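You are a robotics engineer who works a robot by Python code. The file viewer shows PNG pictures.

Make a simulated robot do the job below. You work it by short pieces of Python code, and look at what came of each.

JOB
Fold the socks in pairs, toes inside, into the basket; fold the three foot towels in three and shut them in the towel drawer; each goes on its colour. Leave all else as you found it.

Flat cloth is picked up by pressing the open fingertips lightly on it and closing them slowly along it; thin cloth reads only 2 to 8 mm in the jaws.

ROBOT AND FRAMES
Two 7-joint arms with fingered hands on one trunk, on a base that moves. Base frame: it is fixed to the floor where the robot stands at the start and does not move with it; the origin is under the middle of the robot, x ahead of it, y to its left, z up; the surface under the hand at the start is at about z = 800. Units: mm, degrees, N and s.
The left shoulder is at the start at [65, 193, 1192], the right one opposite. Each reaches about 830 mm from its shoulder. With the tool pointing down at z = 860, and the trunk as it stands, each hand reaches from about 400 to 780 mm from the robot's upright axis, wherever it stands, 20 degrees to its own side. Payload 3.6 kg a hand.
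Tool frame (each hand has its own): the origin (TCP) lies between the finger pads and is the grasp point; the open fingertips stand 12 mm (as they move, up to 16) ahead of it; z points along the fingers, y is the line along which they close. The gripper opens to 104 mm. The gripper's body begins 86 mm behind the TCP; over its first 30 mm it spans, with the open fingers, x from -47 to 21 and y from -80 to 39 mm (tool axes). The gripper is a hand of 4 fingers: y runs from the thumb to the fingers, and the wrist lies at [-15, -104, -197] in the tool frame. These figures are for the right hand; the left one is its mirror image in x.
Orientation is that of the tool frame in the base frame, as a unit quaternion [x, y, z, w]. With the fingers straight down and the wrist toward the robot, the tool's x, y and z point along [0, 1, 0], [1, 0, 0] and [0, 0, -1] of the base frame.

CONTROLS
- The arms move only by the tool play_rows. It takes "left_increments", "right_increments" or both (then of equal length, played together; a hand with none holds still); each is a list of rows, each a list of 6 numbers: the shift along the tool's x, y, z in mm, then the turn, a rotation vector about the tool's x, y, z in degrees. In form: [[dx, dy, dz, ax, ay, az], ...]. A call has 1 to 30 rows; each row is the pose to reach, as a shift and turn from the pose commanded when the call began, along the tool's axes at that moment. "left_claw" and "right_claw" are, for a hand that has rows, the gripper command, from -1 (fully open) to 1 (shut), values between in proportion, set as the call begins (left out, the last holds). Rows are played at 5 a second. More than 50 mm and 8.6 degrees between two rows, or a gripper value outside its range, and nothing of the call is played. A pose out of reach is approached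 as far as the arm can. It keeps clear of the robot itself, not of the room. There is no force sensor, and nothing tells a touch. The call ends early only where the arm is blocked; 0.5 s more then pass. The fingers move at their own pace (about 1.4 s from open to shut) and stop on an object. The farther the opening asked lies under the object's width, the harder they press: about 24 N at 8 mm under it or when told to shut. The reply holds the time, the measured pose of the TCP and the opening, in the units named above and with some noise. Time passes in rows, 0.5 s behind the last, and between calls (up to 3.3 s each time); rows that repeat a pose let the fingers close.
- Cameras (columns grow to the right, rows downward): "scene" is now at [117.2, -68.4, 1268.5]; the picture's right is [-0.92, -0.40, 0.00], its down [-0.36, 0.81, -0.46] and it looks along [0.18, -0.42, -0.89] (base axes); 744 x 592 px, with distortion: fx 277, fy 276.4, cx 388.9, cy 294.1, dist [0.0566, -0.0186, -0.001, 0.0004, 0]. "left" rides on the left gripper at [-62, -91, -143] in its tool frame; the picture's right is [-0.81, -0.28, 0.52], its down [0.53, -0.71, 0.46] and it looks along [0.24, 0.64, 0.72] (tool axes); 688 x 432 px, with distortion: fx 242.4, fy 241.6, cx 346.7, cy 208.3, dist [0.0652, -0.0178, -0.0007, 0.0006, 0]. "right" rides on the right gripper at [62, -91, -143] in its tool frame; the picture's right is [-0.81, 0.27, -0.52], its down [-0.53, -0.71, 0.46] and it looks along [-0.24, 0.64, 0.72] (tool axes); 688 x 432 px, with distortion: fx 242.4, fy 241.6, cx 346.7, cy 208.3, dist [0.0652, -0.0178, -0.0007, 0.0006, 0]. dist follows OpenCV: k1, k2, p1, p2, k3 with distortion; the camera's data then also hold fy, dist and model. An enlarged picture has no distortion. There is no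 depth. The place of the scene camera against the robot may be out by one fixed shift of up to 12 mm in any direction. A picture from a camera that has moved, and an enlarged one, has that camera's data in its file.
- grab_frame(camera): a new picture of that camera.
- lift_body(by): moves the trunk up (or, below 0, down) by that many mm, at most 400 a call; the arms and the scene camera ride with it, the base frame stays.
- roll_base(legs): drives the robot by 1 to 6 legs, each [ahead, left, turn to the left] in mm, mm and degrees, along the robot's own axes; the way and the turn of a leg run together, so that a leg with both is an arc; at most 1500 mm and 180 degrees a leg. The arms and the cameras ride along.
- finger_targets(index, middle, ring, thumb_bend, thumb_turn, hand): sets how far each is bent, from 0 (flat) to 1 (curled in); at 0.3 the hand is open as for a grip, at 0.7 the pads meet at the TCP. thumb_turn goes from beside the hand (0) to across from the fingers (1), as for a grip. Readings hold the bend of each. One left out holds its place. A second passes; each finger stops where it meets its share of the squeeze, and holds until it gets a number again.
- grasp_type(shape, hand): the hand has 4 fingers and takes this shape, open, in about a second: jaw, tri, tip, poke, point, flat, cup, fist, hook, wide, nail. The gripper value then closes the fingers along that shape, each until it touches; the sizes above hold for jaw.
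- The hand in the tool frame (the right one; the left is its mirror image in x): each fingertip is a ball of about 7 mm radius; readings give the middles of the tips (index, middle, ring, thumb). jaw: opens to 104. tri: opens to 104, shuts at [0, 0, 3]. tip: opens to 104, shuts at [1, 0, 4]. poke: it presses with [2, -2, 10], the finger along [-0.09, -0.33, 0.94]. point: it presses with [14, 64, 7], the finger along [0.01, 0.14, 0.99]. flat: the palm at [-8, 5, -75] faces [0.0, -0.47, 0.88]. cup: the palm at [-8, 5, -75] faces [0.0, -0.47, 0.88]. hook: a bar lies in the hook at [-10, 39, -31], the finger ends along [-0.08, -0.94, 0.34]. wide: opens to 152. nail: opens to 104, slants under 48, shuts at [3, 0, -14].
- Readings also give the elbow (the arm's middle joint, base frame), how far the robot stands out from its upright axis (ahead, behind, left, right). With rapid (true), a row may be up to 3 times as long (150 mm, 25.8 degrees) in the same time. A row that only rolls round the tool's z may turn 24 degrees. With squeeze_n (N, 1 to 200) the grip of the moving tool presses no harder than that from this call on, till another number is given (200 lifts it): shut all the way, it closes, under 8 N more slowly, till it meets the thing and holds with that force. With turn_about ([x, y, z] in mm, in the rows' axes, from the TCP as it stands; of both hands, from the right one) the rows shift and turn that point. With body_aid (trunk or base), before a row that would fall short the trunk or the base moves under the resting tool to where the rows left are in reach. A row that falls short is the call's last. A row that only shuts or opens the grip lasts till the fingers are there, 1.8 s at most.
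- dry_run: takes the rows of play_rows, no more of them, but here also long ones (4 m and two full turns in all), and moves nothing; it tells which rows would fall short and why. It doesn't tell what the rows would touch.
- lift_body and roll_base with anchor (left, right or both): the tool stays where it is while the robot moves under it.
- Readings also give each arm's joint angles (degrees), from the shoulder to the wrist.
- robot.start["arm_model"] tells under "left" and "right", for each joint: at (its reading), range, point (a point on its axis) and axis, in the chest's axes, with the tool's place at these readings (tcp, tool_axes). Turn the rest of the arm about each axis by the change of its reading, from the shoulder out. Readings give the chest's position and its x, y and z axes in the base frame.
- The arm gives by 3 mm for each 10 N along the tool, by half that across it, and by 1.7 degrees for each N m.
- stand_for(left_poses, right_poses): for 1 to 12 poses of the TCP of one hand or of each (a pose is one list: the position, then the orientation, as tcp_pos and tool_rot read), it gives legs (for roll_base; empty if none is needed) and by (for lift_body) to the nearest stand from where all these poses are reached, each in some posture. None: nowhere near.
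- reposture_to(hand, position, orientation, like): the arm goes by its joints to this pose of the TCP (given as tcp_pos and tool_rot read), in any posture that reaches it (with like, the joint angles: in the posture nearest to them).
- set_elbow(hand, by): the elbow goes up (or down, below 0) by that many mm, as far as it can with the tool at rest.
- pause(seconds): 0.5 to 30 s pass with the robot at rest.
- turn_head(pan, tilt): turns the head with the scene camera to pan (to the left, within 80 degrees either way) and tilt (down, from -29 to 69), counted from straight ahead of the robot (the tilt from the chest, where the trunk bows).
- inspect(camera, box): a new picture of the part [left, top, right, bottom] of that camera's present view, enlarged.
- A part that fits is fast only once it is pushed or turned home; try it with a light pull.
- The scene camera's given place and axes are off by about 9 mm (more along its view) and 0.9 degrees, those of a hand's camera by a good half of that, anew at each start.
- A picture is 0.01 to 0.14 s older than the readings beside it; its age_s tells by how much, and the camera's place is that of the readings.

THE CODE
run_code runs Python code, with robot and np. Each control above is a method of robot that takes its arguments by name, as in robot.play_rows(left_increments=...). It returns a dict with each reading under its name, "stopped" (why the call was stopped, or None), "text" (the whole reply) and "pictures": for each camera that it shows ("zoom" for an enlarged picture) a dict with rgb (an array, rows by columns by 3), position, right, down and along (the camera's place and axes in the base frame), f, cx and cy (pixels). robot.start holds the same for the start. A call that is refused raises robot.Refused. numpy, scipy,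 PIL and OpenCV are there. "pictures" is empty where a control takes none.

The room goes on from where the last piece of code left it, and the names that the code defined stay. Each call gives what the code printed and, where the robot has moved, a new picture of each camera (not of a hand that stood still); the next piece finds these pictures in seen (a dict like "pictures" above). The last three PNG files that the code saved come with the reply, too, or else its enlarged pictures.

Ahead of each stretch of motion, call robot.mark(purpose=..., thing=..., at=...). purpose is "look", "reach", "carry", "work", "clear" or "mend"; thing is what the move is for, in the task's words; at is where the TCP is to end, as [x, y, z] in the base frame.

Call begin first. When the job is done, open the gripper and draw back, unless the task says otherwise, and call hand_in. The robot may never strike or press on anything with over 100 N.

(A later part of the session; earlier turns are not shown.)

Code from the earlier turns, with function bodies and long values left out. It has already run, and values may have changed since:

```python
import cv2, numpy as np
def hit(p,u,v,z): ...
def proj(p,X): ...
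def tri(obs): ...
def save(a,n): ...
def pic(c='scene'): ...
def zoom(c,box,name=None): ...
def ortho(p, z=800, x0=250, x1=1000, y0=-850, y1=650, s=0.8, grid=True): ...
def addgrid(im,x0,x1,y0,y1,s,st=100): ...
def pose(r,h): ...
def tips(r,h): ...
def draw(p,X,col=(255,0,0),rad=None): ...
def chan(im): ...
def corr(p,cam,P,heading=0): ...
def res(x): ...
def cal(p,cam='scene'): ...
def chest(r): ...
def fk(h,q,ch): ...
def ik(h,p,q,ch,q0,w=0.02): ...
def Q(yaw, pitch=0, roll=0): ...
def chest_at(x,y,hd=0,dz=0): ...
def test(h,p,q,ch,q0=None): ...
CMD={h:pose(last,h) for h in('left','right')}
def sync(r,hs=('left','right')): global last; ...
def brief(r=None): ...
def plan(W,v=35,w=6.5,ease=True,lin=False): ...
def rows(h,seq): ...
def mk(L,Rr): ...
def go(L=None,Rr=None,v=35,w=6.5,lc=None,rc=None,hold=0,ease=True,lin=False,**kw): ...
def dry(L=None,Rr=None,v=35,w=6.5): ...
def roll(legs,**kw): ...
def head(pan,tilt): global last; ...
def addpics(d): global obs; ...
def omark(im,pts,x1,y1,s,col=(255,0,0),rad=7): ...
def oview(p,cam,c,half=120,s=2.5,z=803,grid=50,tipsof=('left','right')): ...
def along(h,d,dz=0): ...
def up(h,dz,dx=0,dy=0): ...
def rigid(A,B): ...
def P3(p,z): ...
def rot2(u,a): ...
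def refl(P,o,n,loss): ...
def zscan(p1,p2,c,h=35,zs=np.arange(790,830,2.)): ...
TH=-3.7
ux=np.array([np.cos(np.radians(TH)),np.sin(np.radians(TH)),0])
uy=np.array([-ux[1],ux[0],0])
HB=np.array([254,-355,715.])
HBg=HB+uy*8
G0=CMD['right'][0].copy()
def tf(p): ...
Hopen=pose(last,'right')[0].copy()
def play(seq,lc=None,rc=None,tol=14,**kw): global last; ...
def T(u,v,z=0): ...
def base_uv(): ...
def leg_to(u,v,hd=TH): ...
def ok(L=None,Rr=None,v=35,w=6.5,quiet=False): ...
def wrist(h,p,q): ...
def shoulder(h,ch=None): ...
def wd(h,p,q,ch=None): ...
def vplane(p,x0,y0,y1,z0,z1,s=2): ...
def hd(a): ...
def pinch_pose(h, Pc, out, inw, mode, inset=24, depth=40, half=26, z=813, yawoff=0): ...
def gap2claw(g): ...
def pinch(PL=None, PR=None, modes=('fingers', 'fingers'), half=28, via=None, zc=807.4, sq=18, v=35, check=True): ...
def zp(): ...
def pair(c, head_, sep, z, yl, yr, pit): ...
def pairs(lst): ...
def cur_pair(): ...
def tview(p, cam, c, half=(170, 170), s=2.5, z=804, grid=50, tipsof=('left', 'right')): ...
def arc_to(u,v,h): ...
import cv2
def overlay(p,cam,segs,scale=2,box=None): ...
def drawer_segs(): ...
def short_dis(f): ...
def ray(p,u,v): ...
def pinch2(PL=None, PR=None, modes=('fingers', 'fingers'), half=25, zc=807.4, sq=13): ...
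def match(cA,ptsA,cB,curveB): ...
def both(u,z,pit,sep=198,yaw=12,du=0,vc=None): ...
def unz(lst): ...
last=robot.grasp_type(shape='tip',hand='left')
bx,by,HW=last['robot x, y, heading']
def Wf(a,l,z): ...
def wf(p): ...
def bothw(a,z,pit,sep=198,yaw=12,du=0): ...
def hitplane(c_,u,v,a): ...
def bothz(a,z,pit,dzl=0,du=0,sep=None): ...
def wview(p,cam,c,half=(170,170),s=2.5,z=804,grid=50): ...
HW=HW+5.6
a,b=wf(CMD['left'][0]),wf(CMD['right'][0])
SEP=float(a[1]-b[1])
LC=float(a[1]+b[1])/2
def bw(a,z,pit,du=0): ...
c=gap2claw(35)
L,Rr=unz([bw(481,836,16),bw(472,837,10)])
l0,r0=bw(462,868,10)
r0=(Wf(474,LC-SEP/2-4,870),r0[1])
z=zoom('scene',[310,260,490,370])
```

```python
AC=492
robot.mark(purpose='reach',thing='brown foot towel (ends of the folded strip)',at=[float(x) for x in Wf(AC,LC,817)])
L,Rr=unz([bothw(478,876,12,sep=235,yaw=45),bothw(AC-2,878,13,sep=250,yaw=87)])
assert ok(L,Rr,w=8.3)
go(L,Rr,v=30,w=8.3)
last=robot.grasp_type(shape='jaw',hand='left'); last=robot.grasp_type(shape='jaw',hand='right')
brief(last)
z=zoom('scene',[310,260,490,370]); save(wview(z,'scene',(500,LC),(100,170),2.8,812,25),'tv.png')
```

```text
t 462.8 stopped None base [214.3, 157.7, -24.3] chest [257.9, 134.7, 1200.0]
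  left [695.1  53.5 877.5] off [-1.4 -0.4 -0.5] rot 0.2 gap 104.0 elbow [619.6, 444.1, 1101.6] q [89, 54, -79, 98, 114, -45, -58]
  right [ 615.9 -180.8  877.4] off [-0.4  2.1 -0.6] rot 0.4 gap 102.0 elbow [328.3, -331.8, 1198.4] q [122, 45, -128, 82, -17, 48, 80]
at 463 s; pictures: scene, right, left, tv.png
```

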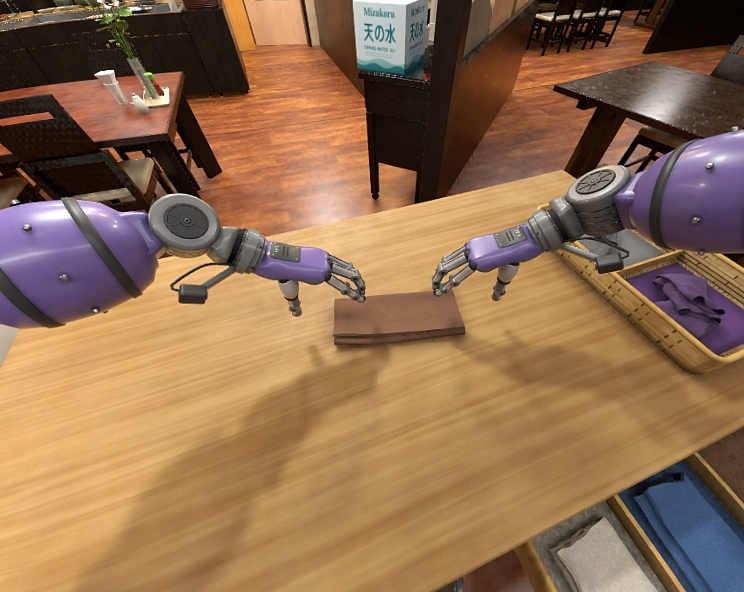

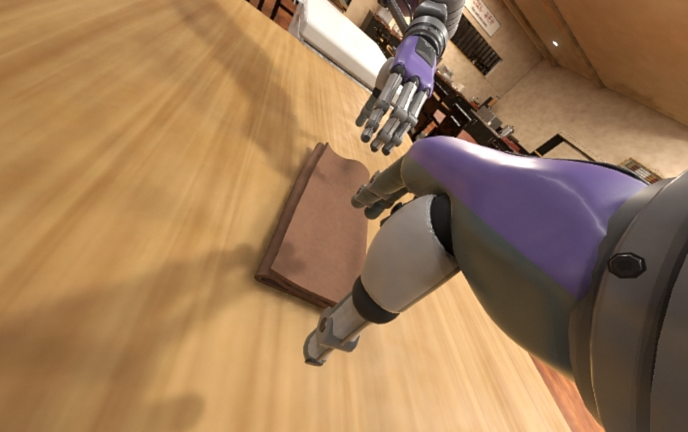

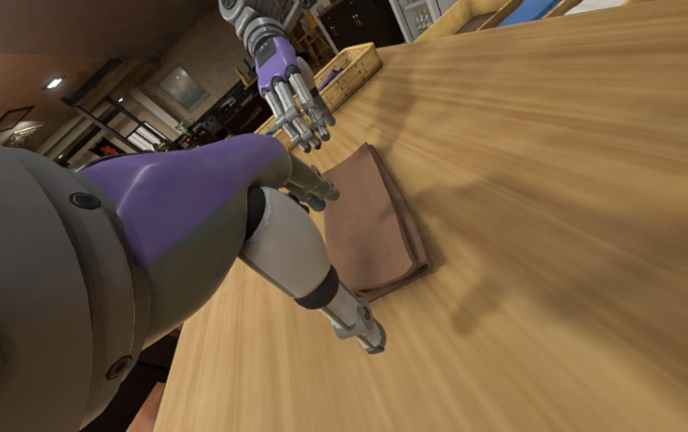

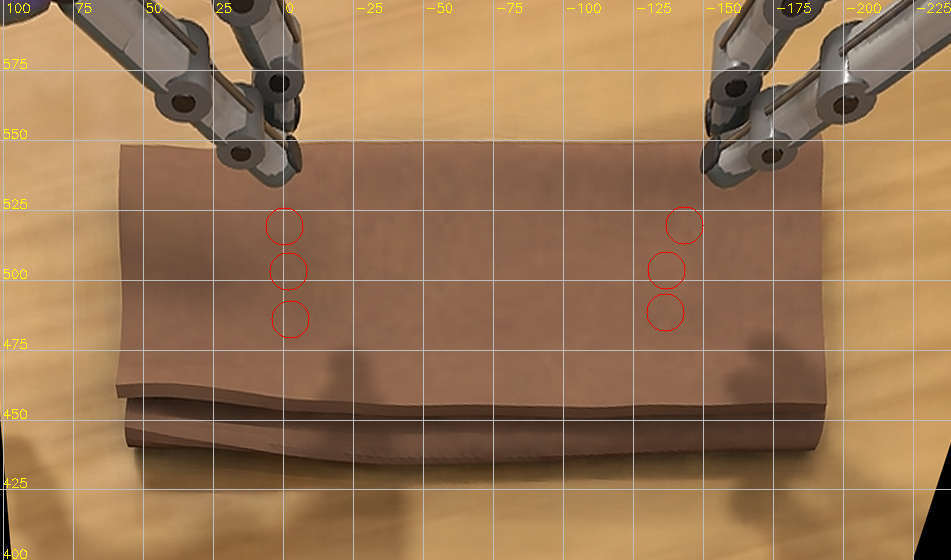

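```python
hb=last['robot x, y, heading'][2]
def Bf(a,l,z): return P3(np.array([bx,by])+hd(hb)*a+hd(hb+90)*l,z)
PL=(Wf(490,55-16,817.5),Q(HW-90,13)); PR=(Wf(490,-190+16,817.5),Q(HW+90,13))
print(ok([PL],[PR]))
for ah,ub in [(526,88),(500,88),(526,120)]:
    L=[(Bf(ah,225-ub,855),Q(hb-90,-5)),(Bf(ah,238-ub,780),Q(hb-90,-18)),(Bf(ah,242-ub,703),Q(hb-90,-21)),(Bf(ah,254-ub,706),Q(hb-90,-21))]
    Rr=[(Bf(ah,47-ub,855),Q(hb+90,-3)),(Bf(ah,60-ub,780),Q(hb+90,-14)),(Bf(ah,60-ub,703),Q(hb+90,-18)),(Bf(ah,49-ub,706),Q(hb+90,-18))]
    print(ah,ub,ok(L,Rr),wd('left',*L[2]),wd('right',*Rr[2]))
print([j['range'] for j in robot.start['arm_model']['right']['joints']] if 'joints' in robot.start['arm_model']['right'] else robot.start['arm_model']['right'].keys())
```

```text
True
526 88 True 544 560
500 88 True 521 538
526 120 True 545 553
dict_keys(['at', 'range', 'point', 'axis', 'slides', 'tcp', 'tool_axes'])
at 463 s; pictures: scene
```

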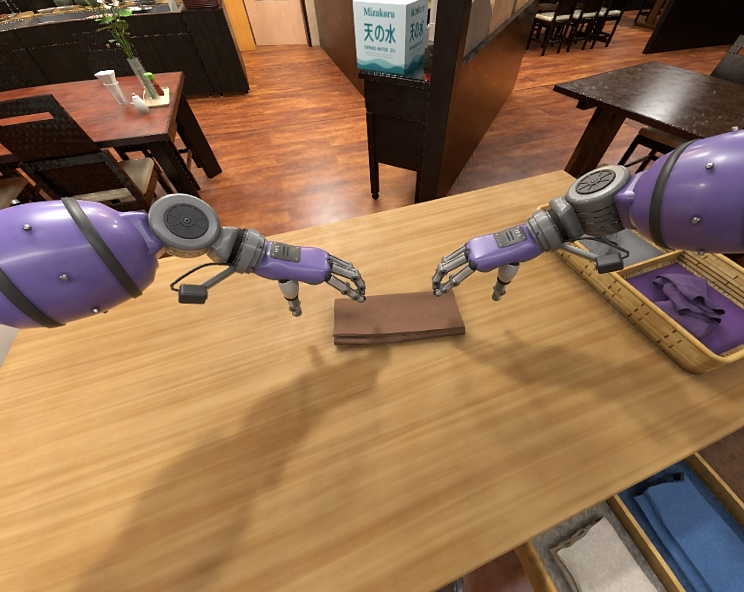

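```python
PL=(Wf(490,55-16,816),Q(HW-90,13)); PR=(Wf(490,-190+16,816),Q(HW+90,13))
pinch(PL,PR,modes=('thumb','thumb'),half=29,sq=20,v=25)
zr=zoom('right',[260,190,430,340]); zl=zoom('left',[270,190,440,340])
```

```text
left outer tip z 808.6 tips z [818.7 818.1 820.6 808.6] off 0.0 dz -1.2
right outer tip z 809.4 tips z [819.2 819.  821.7 809.4] off 0.5 dz -2.0
left [684.3  18.2 818.2] gap 2.4 [[-6.5, 6.8, 5.1], [10.7, 7.8, 3.4], [27.1, 1.5, -0.6], [0.4, -17.2, 3.7]]
right [ 628.  -144.5  818.3] gap 2.3 [[5.7, 4.8, 4.1], [-10.9, 6.1, 5.1], [-27.5, 0.7, 1.0], [0.0, -16.4, 3.6]]
at 467 s; pictures: scene, right, left, 705_zoom.png, 706_zoom.png
```

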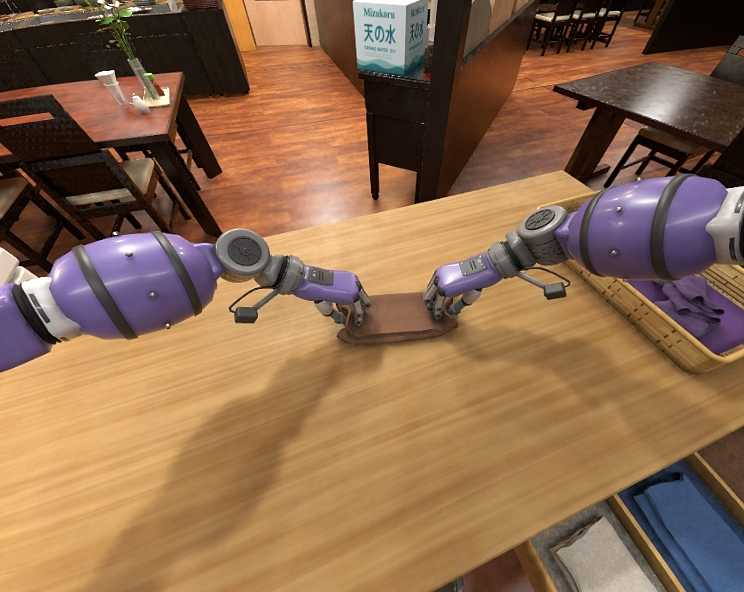

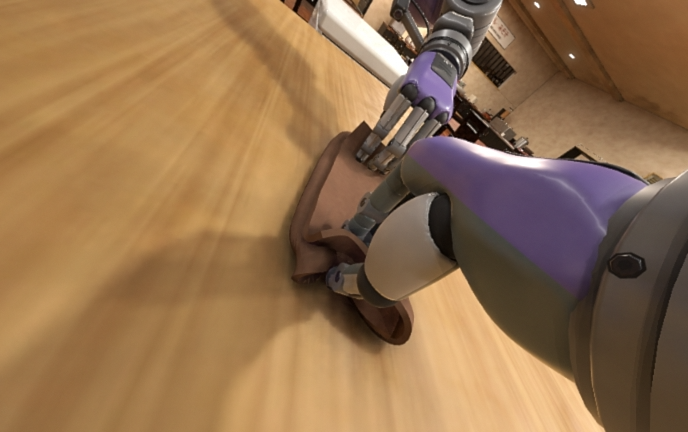

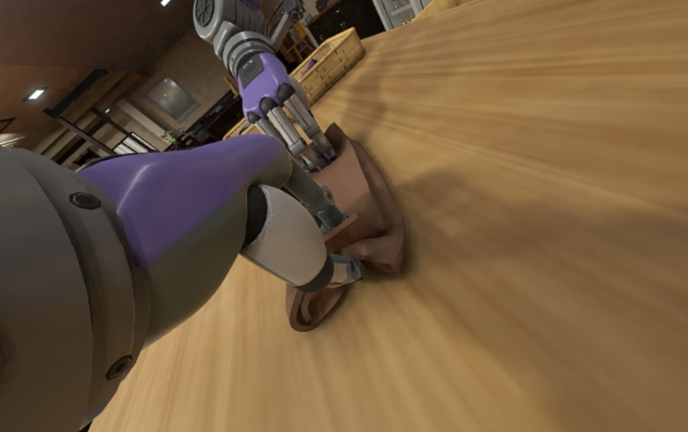

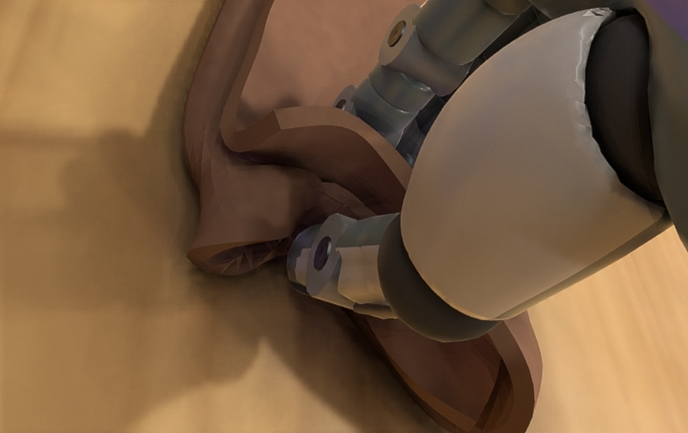

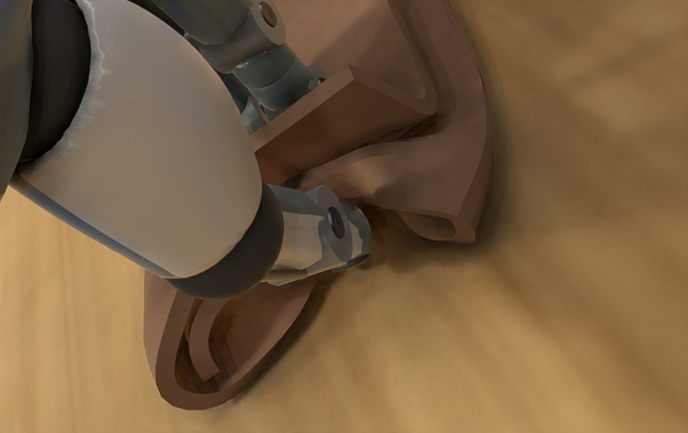

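```python
pL=CMD['left'][0].copy(); pR=CMD['right'][0].copy(); s_=np.linalg.norm(pL-pR)+5; print(s_)
robot.mark(purpose='carry',thing='brown foot towel',at=[float(x) for x in T(150,-511,700)])
L=[(pL+np.array([0,0,16]),None),(Bf(495,10+s_/2,930),Q(hb-90,10))]
Rr=[(pR+np.array([0,0,16]),None),(Bf(495,10-s_/2,930),Q(hb+90,10))]
assert ok(L,Rr)
go(L,Rr,v=[14,20],squeeze_n=13); brief(last)
z=zoom('scene',[305,230,465,350]); zr=zoom('right',[260,190,430,350]); zl=zoom('left',[270,190,440,350])
```

```text
178.0016377967159
t 468.9 stopped None base [214.3, 157.7, -24.3] chest [258.9, 134.5, 1200.3]
  left [706.4  45.2 929.4] off [ 0.2  1.  -0.6] rot 0.2 gap 0.1 elbow [639.3, 414.4, 1125.9] q [97, 50, -79, 94, 117, -58, -60]
  right [ 633.3 -117.9  929.6] off [ 0.4  0.1 -0.4] rot 0.2 gap 0.0 elbow [343.9, -317.4, 1237.7] q [132, 40, -129, 94, -23, 37, 98]
at 469 s; pictures: scene, right, left, 710_zoom.png, 711_zoom.png, 712_zoom.png
```

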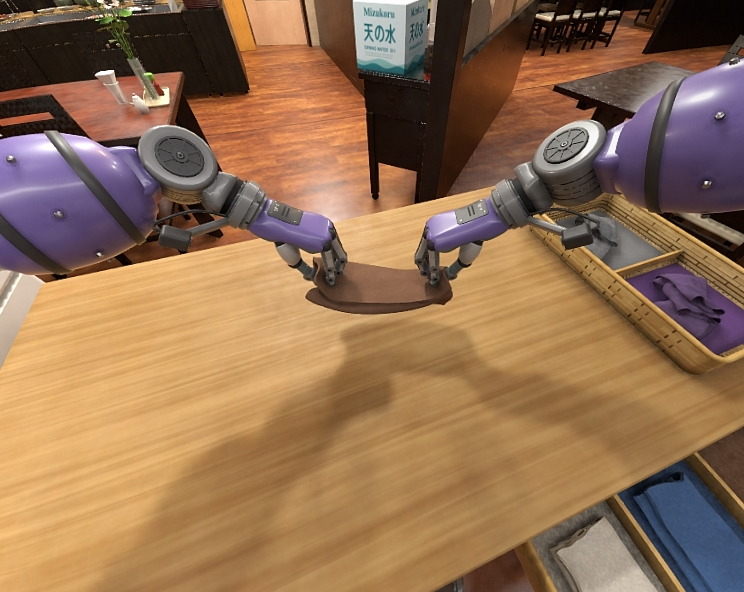

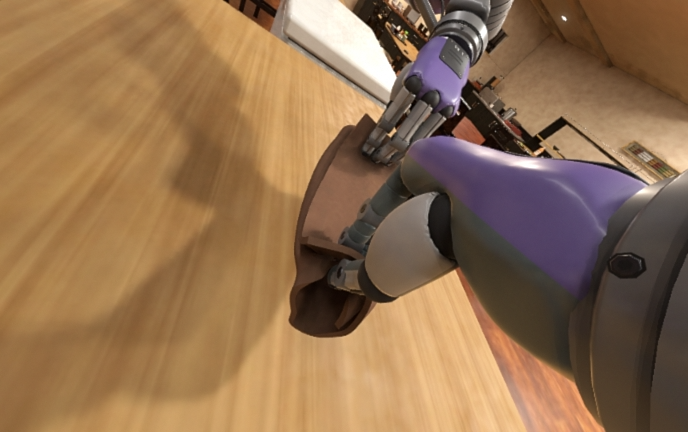

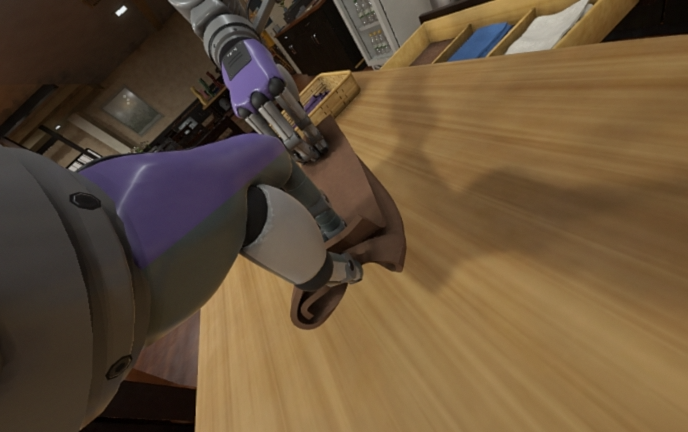

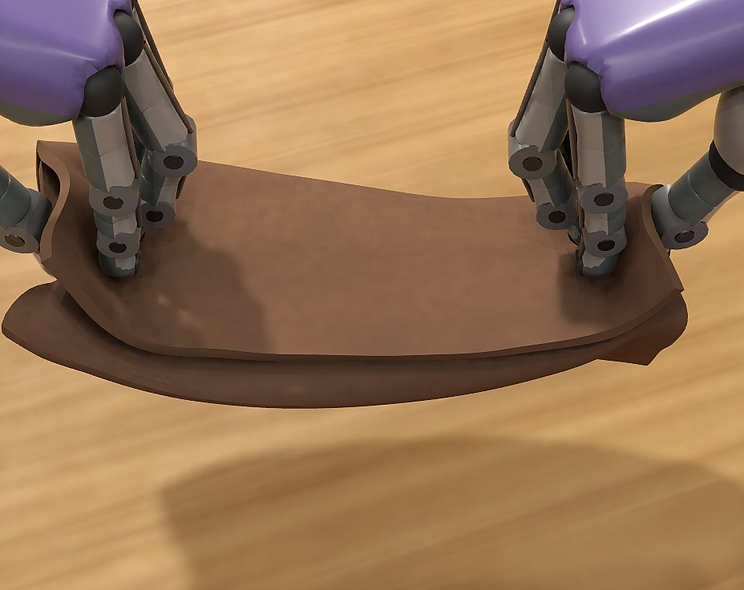

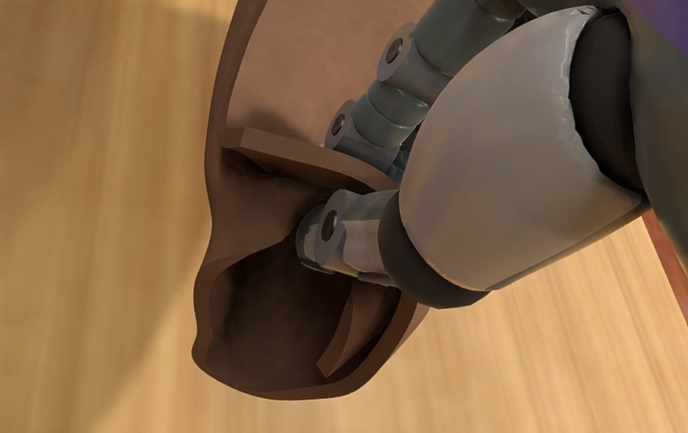

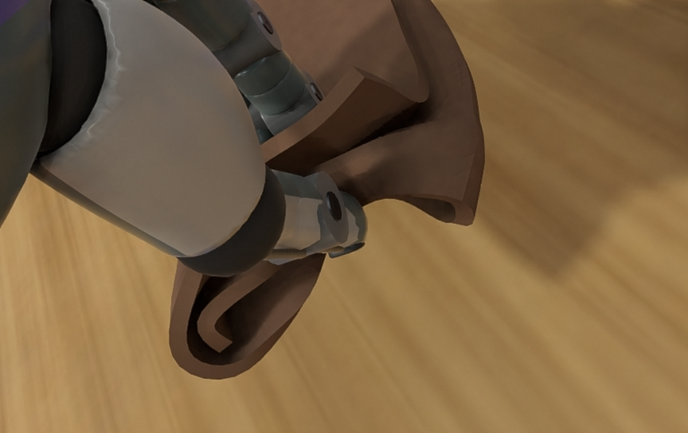

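```python
lg=arc_to(92,125,TH-90); print(lg)
roll([lg,[100,0,0]]); brief(last); print(base_uv(), tf(CMD['left'][0]), tf(CMD['right'][0]))
ps=pic('scene'); save(overlay(ps,'scene',drawer_segs(),3,(220,230,540,500)),'o1.png')
```

```text
[-27.22574819154737, -125.65717949110822, -69.4]
t 473.4 stopped None base [96.4, 14.8, -94.0] chest [90.2, -34.3, 1199.6]
  left [ 163.8 -485.5  928.5] off [0. 0. 0.] rot 0.0 gap 0.1 elbow [488.6, -289.8, 1127.2] q [97, 50, -79, 94, 117, -58, -60]
  right [ -13.1 -473.3  928.6] off [0. 0. 0.] rot 0.0 gap 0.0 elbow [-303.4, -274.5, 1241.6] q [132, 40, -129, 94, -22, 37, 97]
(array([95., 21.]), -94.0) [ 195. -474.  928.] [  17. -473.  929.]
at 473 s; pictures: scene, right, left, o1.png
```

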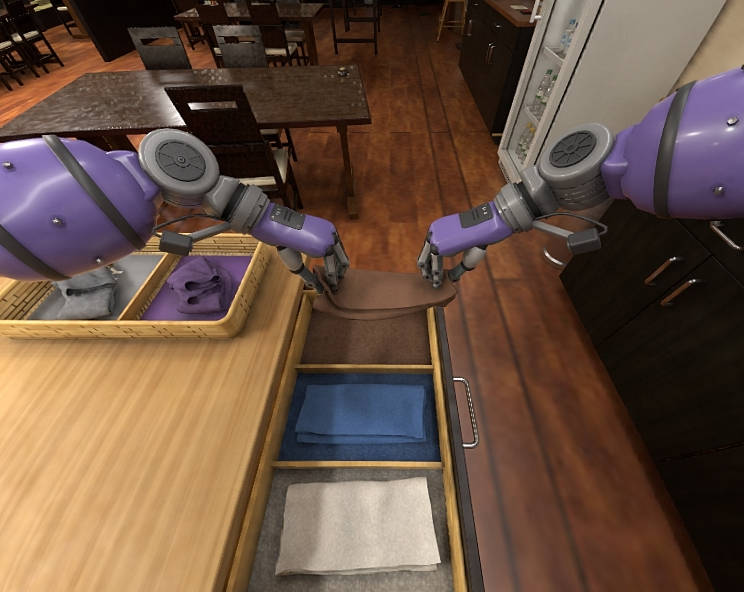

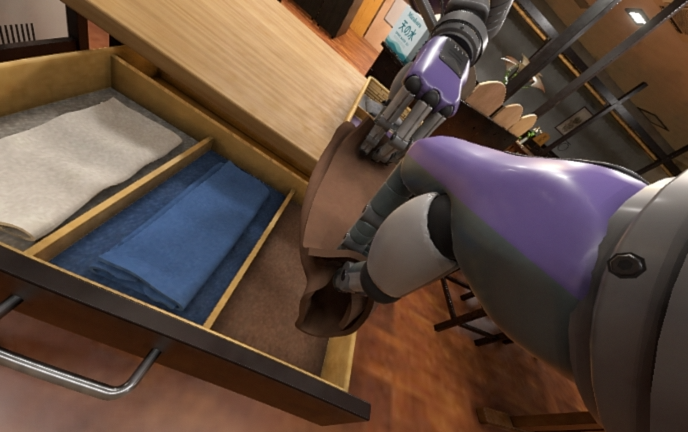

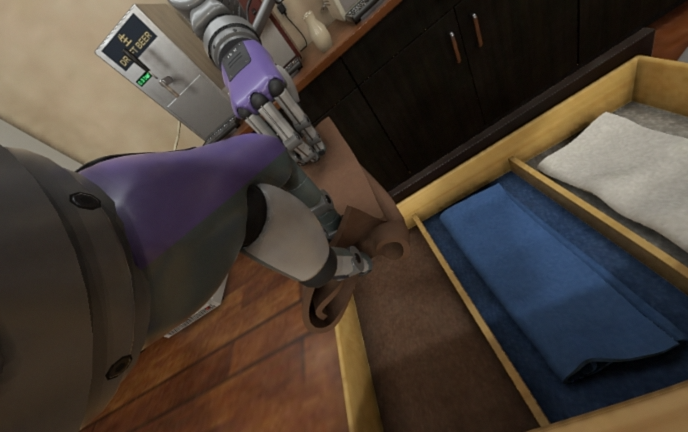

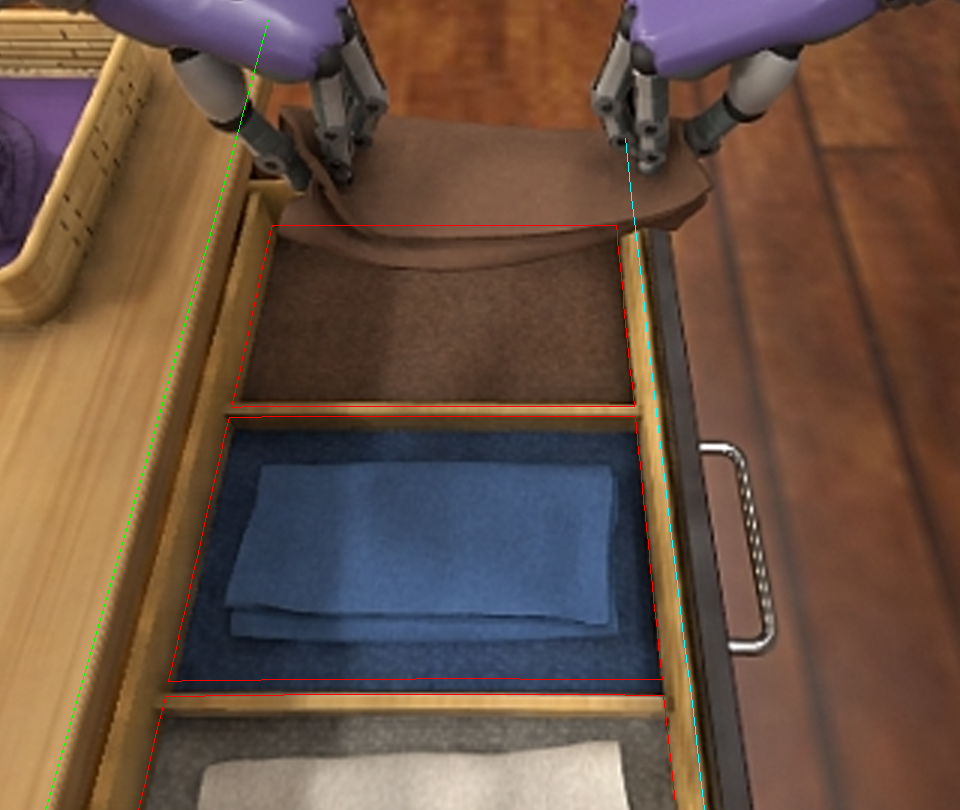

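```python
vc=-512
L=[(T(224,vc+8,860),Q(TH+180,-6)),(T(236,vc,780),Q(TH+180,-19)),(T(238,vc,730),Q(TH+180,-22)),(T(240,vc,703),Q(TH+180,-22))]
Rr=[(T(46,vc+8,860),Q(TH,-3)),(T(58,vc,780),Q(TH,-14)),(T(59,vc,730),Q(TH,-18)),(T(58,vc,703),Q(TH,-18))]
assert ok(L,Rr)
go(L[:3],Rr[:3],v=[26,26,20]); brief(last)
z=zoom('scene',[280,270,460,390])
```

```text
t 476.0 stopped None base [96.4, 14.4, -94.0] chest [91.1, -33.5, 1198.2]
  left [ 201.5 -523.2  730.5] off [-3.   3.1  0.5] rot 0.4 gap 0.1 elbow [388.5, -336.9, 1071.5] q [93, 29, -96, 66, 91, -57, -56]
  right [  29.4 -516.   731.1] off [ 3.6 -1.3  1.1] rot 0.8 gap 0.0 elbow [-153.7, -337.0, 1116.4] q [105, 10, -124, 58, -60, 41, 124]
at 476 s; pictures: scene, right, left, 719_zoom.png
```

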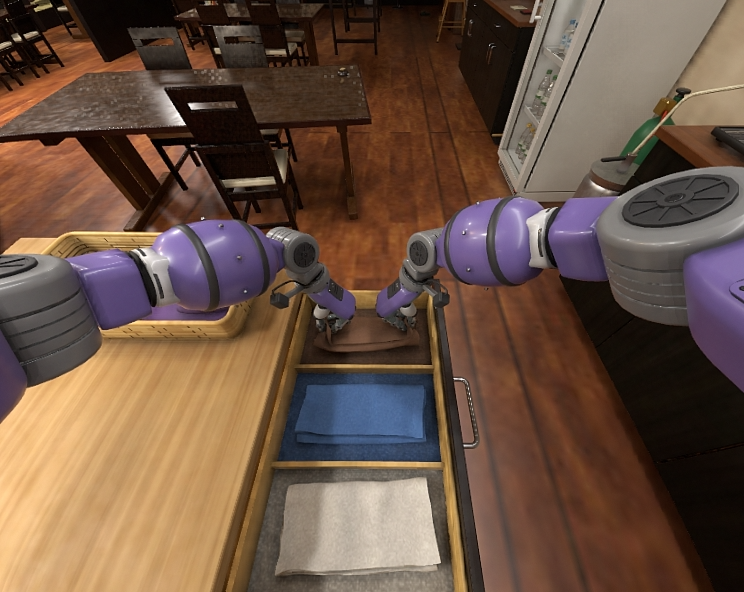

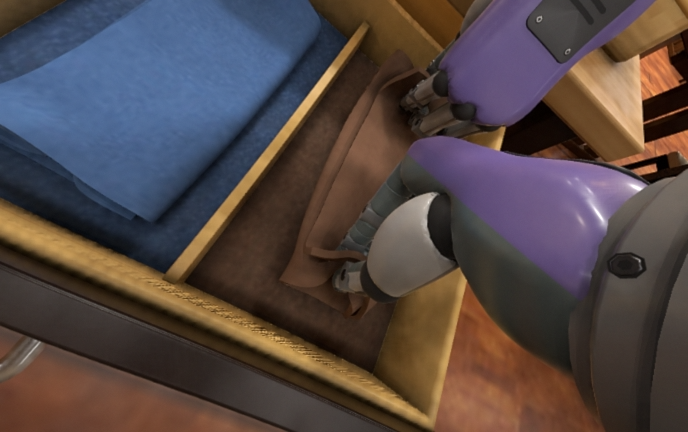

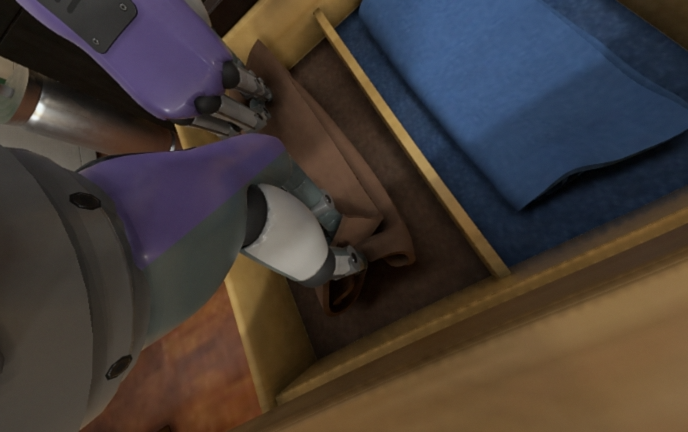

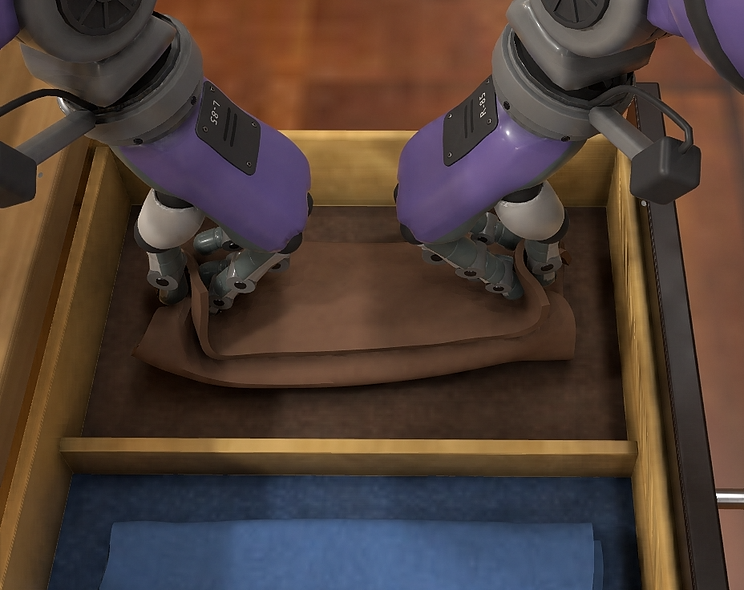

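```python
L1=[(T(242,vc,703),Q(TH+180,-22))]; R1=[(T(57,vc,703),Q(TH,-18))]
L2=[(T(252,vc,708),Q(TH+180,-22))]; R2=[(T(47,vc,708),Q(TH,-18))]
L3=[(T(252,vc,730),None),(T(238,vc,800),Q(TH+180,-15)),(T(235,vc+40,925),Q(TH+195,0))]
R3=[(T(48,vc,730),None),(T(58,vc,800),Q(TH,-12)),(T(0,vc+30,925),Q(TH-10,0))]
assert ok(L1+L2+L3,R1+R2+R3)
go(L1,R1,v=12); brief(last)
robot.mark(purpose='clear',thing='brown foot towel',at=[float(x) for x in T(150,vc+35,925)])
c=gap2claw(30)
go(L2,R2,v=4,ease=False,lc=c,rc=c,hold=1); brief(last)
z=zoom('scene',[280,270,460,390])
```

```text
t 477.0 stopped None base [96.4, 14.4, -94.0] chest [90.3, -33.2, 1200.1]
  left [ 202.6 -524.2  707. ] off [-5.9  2.3  4. ] rot 0.6 gap 0.1 elbow [378.9, -331.4, 1061.6] q [90, 27, -95, 60, 92, -55, -60]
  right [  29.4 -514.9  706.6] off [ 5.6 -0.3  3.6] rot 1.0 gap 0.0 elbow [-149.7, -329.8, 1089.9] q [99, 10, -119, 52, -63, 43, 121]
t 478.3 stopped None base [96.4, 14.3, -94.0] chest [90.4, -33.4, 1200.1]
  left [ 218.9 -524.2  709.9] off [0.5 3.  1.9] rot 0.2 gap 35.2 elbow [386.7, -327.7, 1064.7] q [90, 28, -95, 62, 92, -56, -60]
  right [  14.6 -514.6  709.6] off [ 0.7 -0.6  1.6] rot 0.3 gap 32.7 elbow [-159.9, -328.3, 1091.6] q [100, 12, -119, 54, -64, 43, 121]
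at 478 s; pictures: scene, right, left, 724_zoom.png
```

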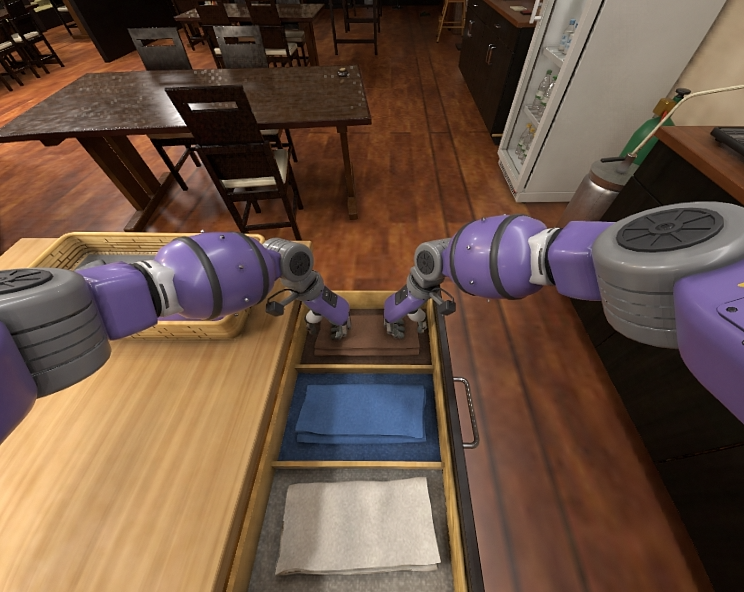

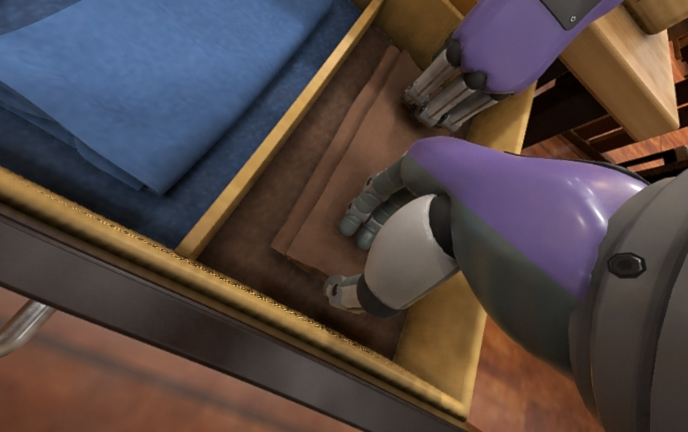

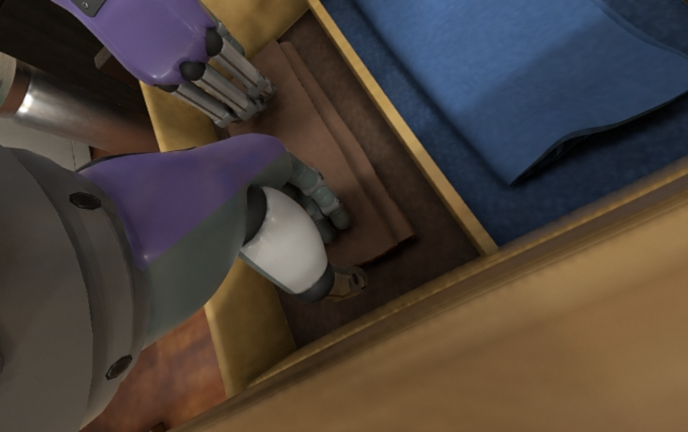

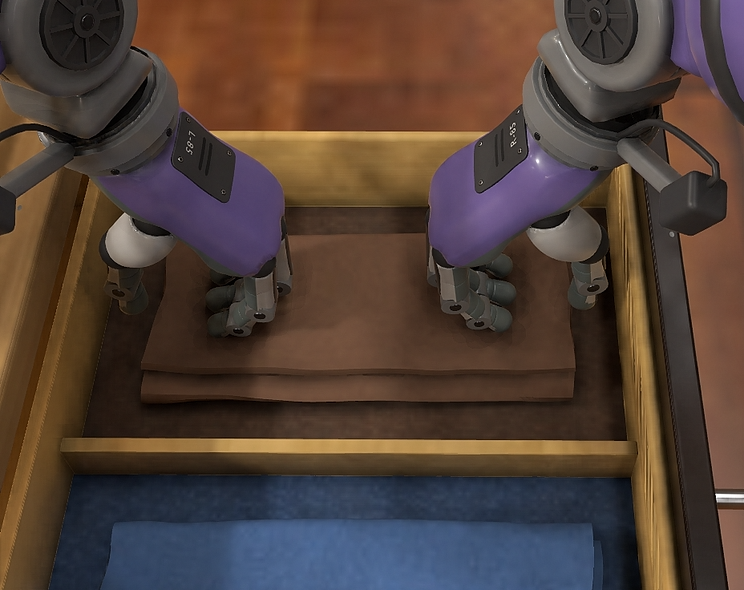

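```python
print(HB,HBg,G0,Hopen, tf(G0), tf(Hopen) if Hopen is not None else None)
print(robot.start['arm_model']['right']['range'])
for pit,yw in [(50,0),(40,0),(35,0),(25,0)]:
    q=Q(TH+yw,pit); zt=q.apply([0,0,1]); Go=HBg-ux*336+zt*6; Gs=HBg+zt*6
    R3=[(T(48,vc,730),None),(T(56,vc,800),Q(TH,-12)),(T(0,vc+50,870),Q(TH,5)),(Go-zt*70+np.array([0,0,60]),Q(TH,pit-8)),(Go-zt*45,q),(Go,q)]
    R4=[(Gs,q),(Gs-zt*60,q)]
    r_=ok(None,R3); print(pit,r_,wd('right',Go,q),wd('right',Gs,q))
    if r_: print(ok(None,[R3[2],R3[5]]+R4,v=45,w=8))
```

```text
[ 254. -355.  715.] [ 254.516 -347.017  715.   ] [ 259.103 -347.313  709.143] [ -76.3 -324.4  704.6] [ 281. -330.  709.] [ -55. -329.  705.]
[[-66.0, 170.0], [-23.0, 147.0], [-147.0, 147.0], [2.0, 144.0], [-164.0, 164.0], [-115.0, 115.0], [-172.0, 172.0]]
50 True 555 552
True
40 True 523 527
True
35 True 508 517
True
25 True 478 501
True
at 478 s; pictures: scene
```

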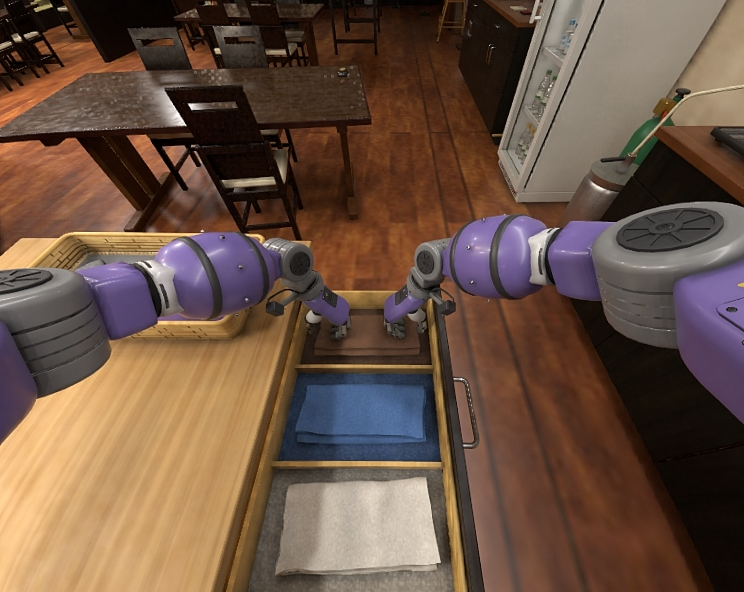

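```python
q=Q(TH,50); zt=q.apply([0,0,1]); Go=HBg-ux*336+zt*6
L3=[(T(252,vc,730),None),(T(238,vc,805),Q(TH+180,-15)),(T(255,vc+60,915),Q(TH+195,-3)),(T(360,-340,965),Q(TH+220,8)),(T(390,-320,970),Q(TH+228,10))]
R3=[(T(48,vc,730),None),(T(56,vc,805),Q(TH,-12)),(T(5,vc+50,865),Q(TH,5)),(Go-zt*70+np.array([0,0,55]),Q(TH,40)),(Go-zt*45,q)]
assert ok(L3,R3,w=7.5)
robot.mark(purpose='clear',thing='brown foot towel',at=[float(x) for x in T(150,vc+50,880)])
go(L3[:3],R3[:3],v=[16,32,35],w=7.5)
robot.mark(purpose='reach',thing='towel drawer handle',at=[float(x) for x in Go])
go(L3[3:],R3[3:],v=[38,28],w=7.5,rc=0.42); brief(last)
z1_=zoom('scene',[280,280,460,450]); z2_=zoom('scene',[240,400,480,592]); 
ps=pic('scene'); save(tview(ps,'scene',(150,-340),(200,300),1.7,688,50),'tv.png'); save(z1_['rgb'],'a.png')
```

```text
t 483.4 stopped None base [96.4, 14.4, -94.0] chest [91.8, -33.1, 1199.6]
  left [ 367.8 -343.7  972. ] off [-0.7  0.8  2. ] rot 0.2 gap 29.2 elbow [588.4, 1.6, 1214.6] q [101, 112, -89, 136, 107, -34, -31]
  right [-111.8 -323.9  742.7] off [-1.2 -0.5  2.6] rot 0.6 gap 31.2 elbow [-340.2, -149.5, 1018.8] q [62, 52, -88, 62, -2, 78, 37]
at 483 s; pictures: scene, right, left, tv.png, a.png
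```

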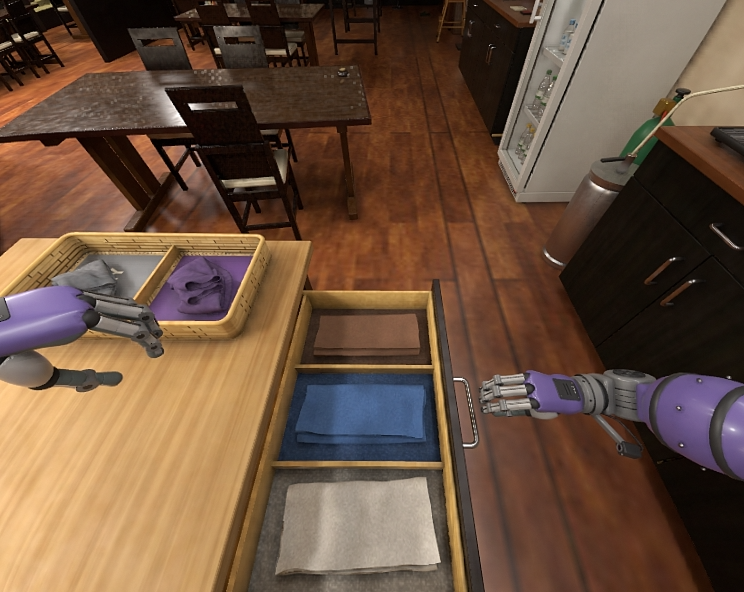

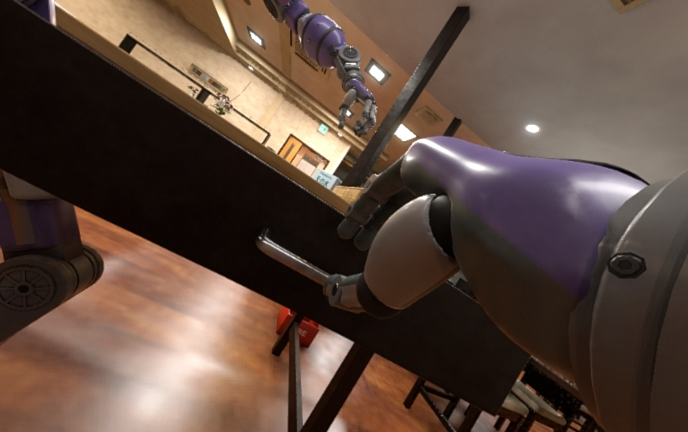

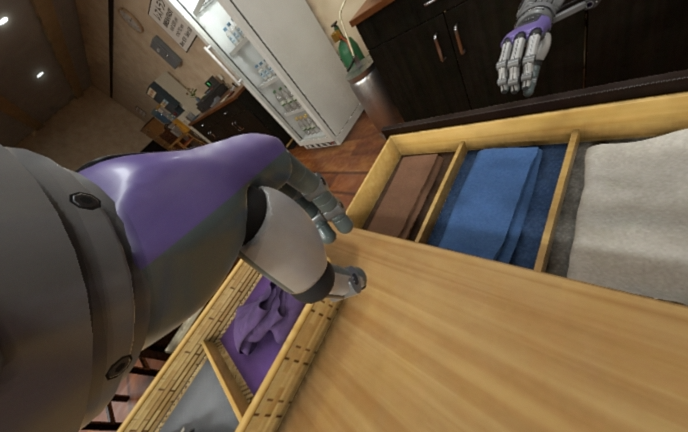

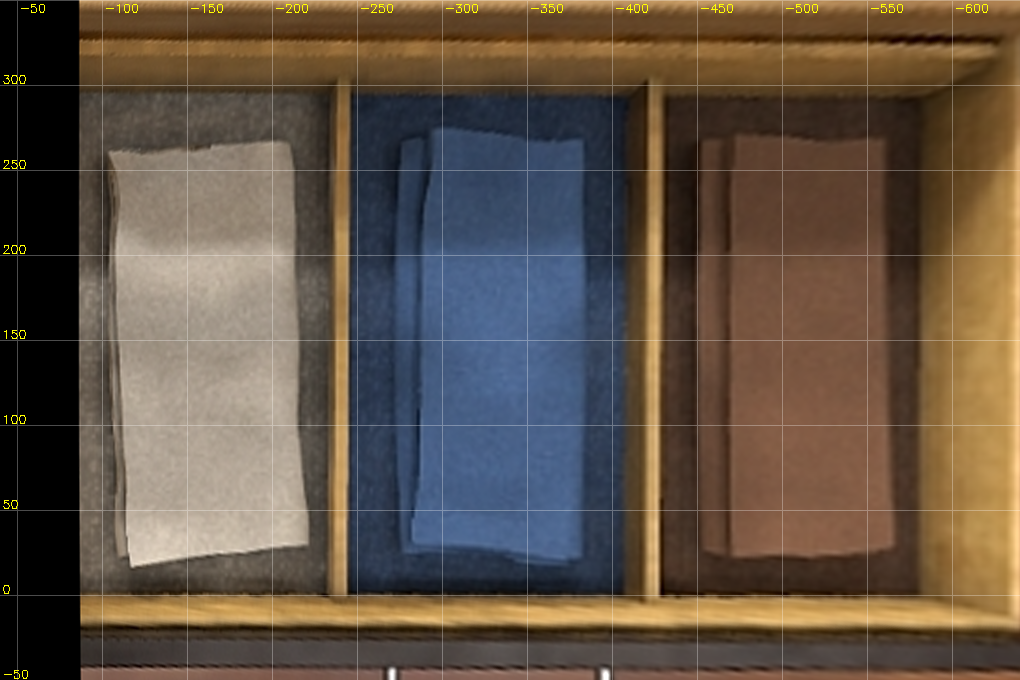

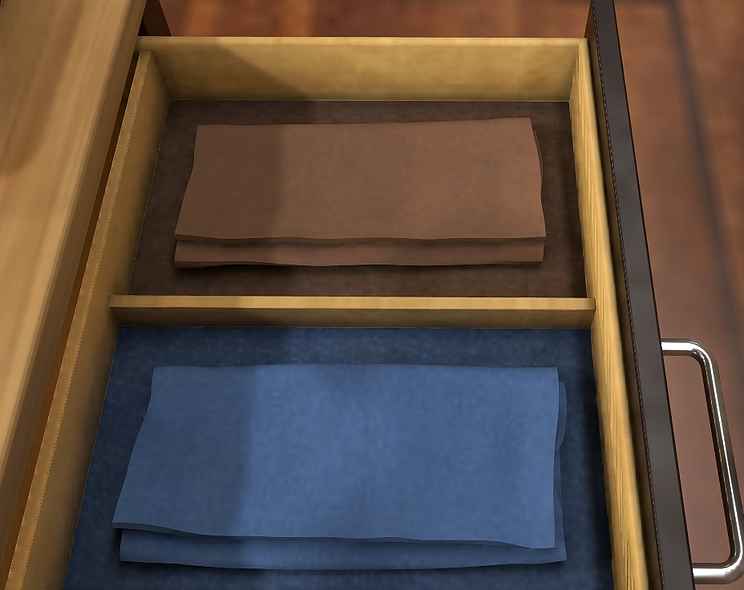

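```python
zh=zoom('scene',[430,360,520,460]); zrh=zoom('right',[240,210,380,320]); 
def mark_pts(p,cam,pts_):
    c_=cal(p,cam); img=p['rgb'].copy()
    for X_,col in pts_:
        uv=np.array(proj(c_,X_)).ravel(); cv2.circle(img,(int(uv[0]),int(uv[1])),4,col,1)
    return img
Hc=HB-ux*336
P_=[(Hc+uy*s,(255,0,0)) for s in (-60,-30,0,30,60)]+[(t,(0,255,0)) for t in tips(last,'right')]
save(mark_pts(zh,'scene',P_),'a.png'); save(mark_pts(zrh,'right',P_),'b.png')
zk=zoom('scene',[20,225,280,345]); save(zk['rgb'],'c.png')
```

```text
at 483 s; pictures: a.png, b.png, c.png
```

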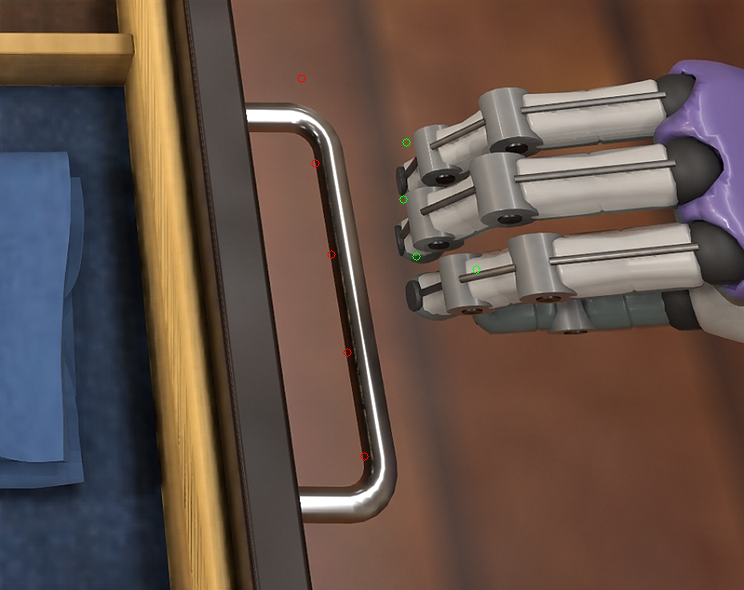

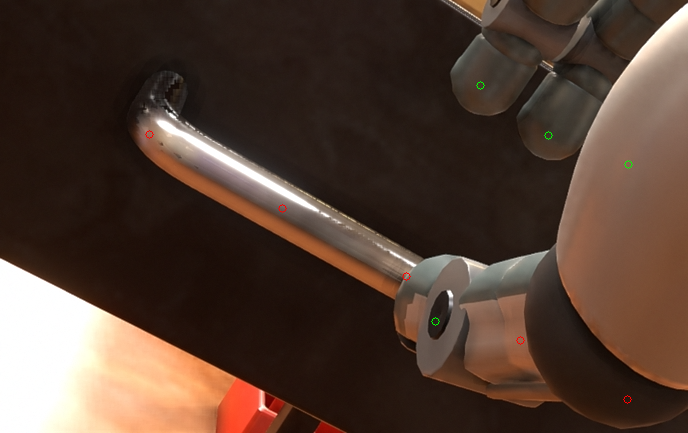

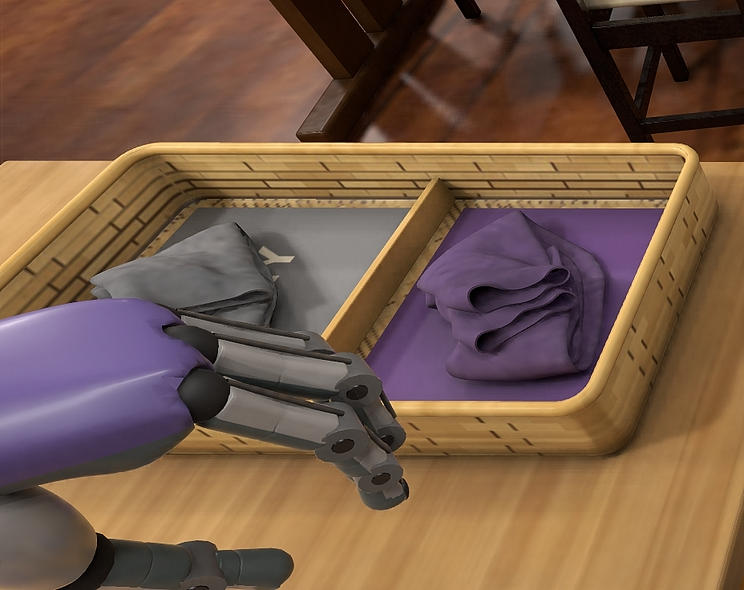

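```python
go(None,[(Go,q)],v=16); brief(last)
go(None,[(Go,q)],rc=1,hold=1,squeeze_n=20); print(last['right_finger_gap'],last['right_fingertips'])
Gs=HBg+zt*6
robot.mark(purpose='work',thing='towel drawer (push shut)',at=[float(x) for x in Gs])
assert ok(None,[(Gs-ux*20,q),(Gs+ux*3,q)],v=24)
go(None,[(Gs-ux*22,q)],v=24); brief(last); print(last['right_finger_gap'])
z=zoom('scene',[220,280,400,520])
```

```text
t 484.6 stopped None base [96.4, 14.3, -94.0] chest [91.1, -33.3, 1199.4]
  left [ 367.7 -343.8  972. ] off [-0.8  0.7  2. ] rot 0.2 gap 29.2 elbow [589.5, 3.6, 1215.6] q [101, 112, -89, 136, 107, -34, -30]
  right [ -76.8 -327.2  712.7] off [-0.6 -1.6  1.6] rot 0.4 gap 31.2 elbow [-314.8, -162.0, 997.3] q [62, 46, -91, 57, 0, 76, 34]
3.9 [[7.5, 4.1, 2.2], [-10.0, 4.2, 3.2], [-27.1, 6.1, 0.1], [0.6, -8.4, 1.5]]
t 490.2 stopped None base [96.4, 14.3, -94.0] chest [90.9, -33.8, 1199.8]
  left [ 367.8 -343.9  971.7] off [-0.7  0.6  1.7] rot 0.3 gap 29.2 elbow [586.4, -1.8, 1215.4] q [101, 112, -89, 136, 107, -34, -31]
  right [ 233.7 -348.2  706.6] off [-3.4 -2.3 -4.5] rot 0.6 gap 0.1 elbow [-164.4, -211.9, 936.8] q [61, 14, -91, 61, -2, 41, 36]
0.1
at 490 s; pictures: scene, right, 749_zoom.png
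```

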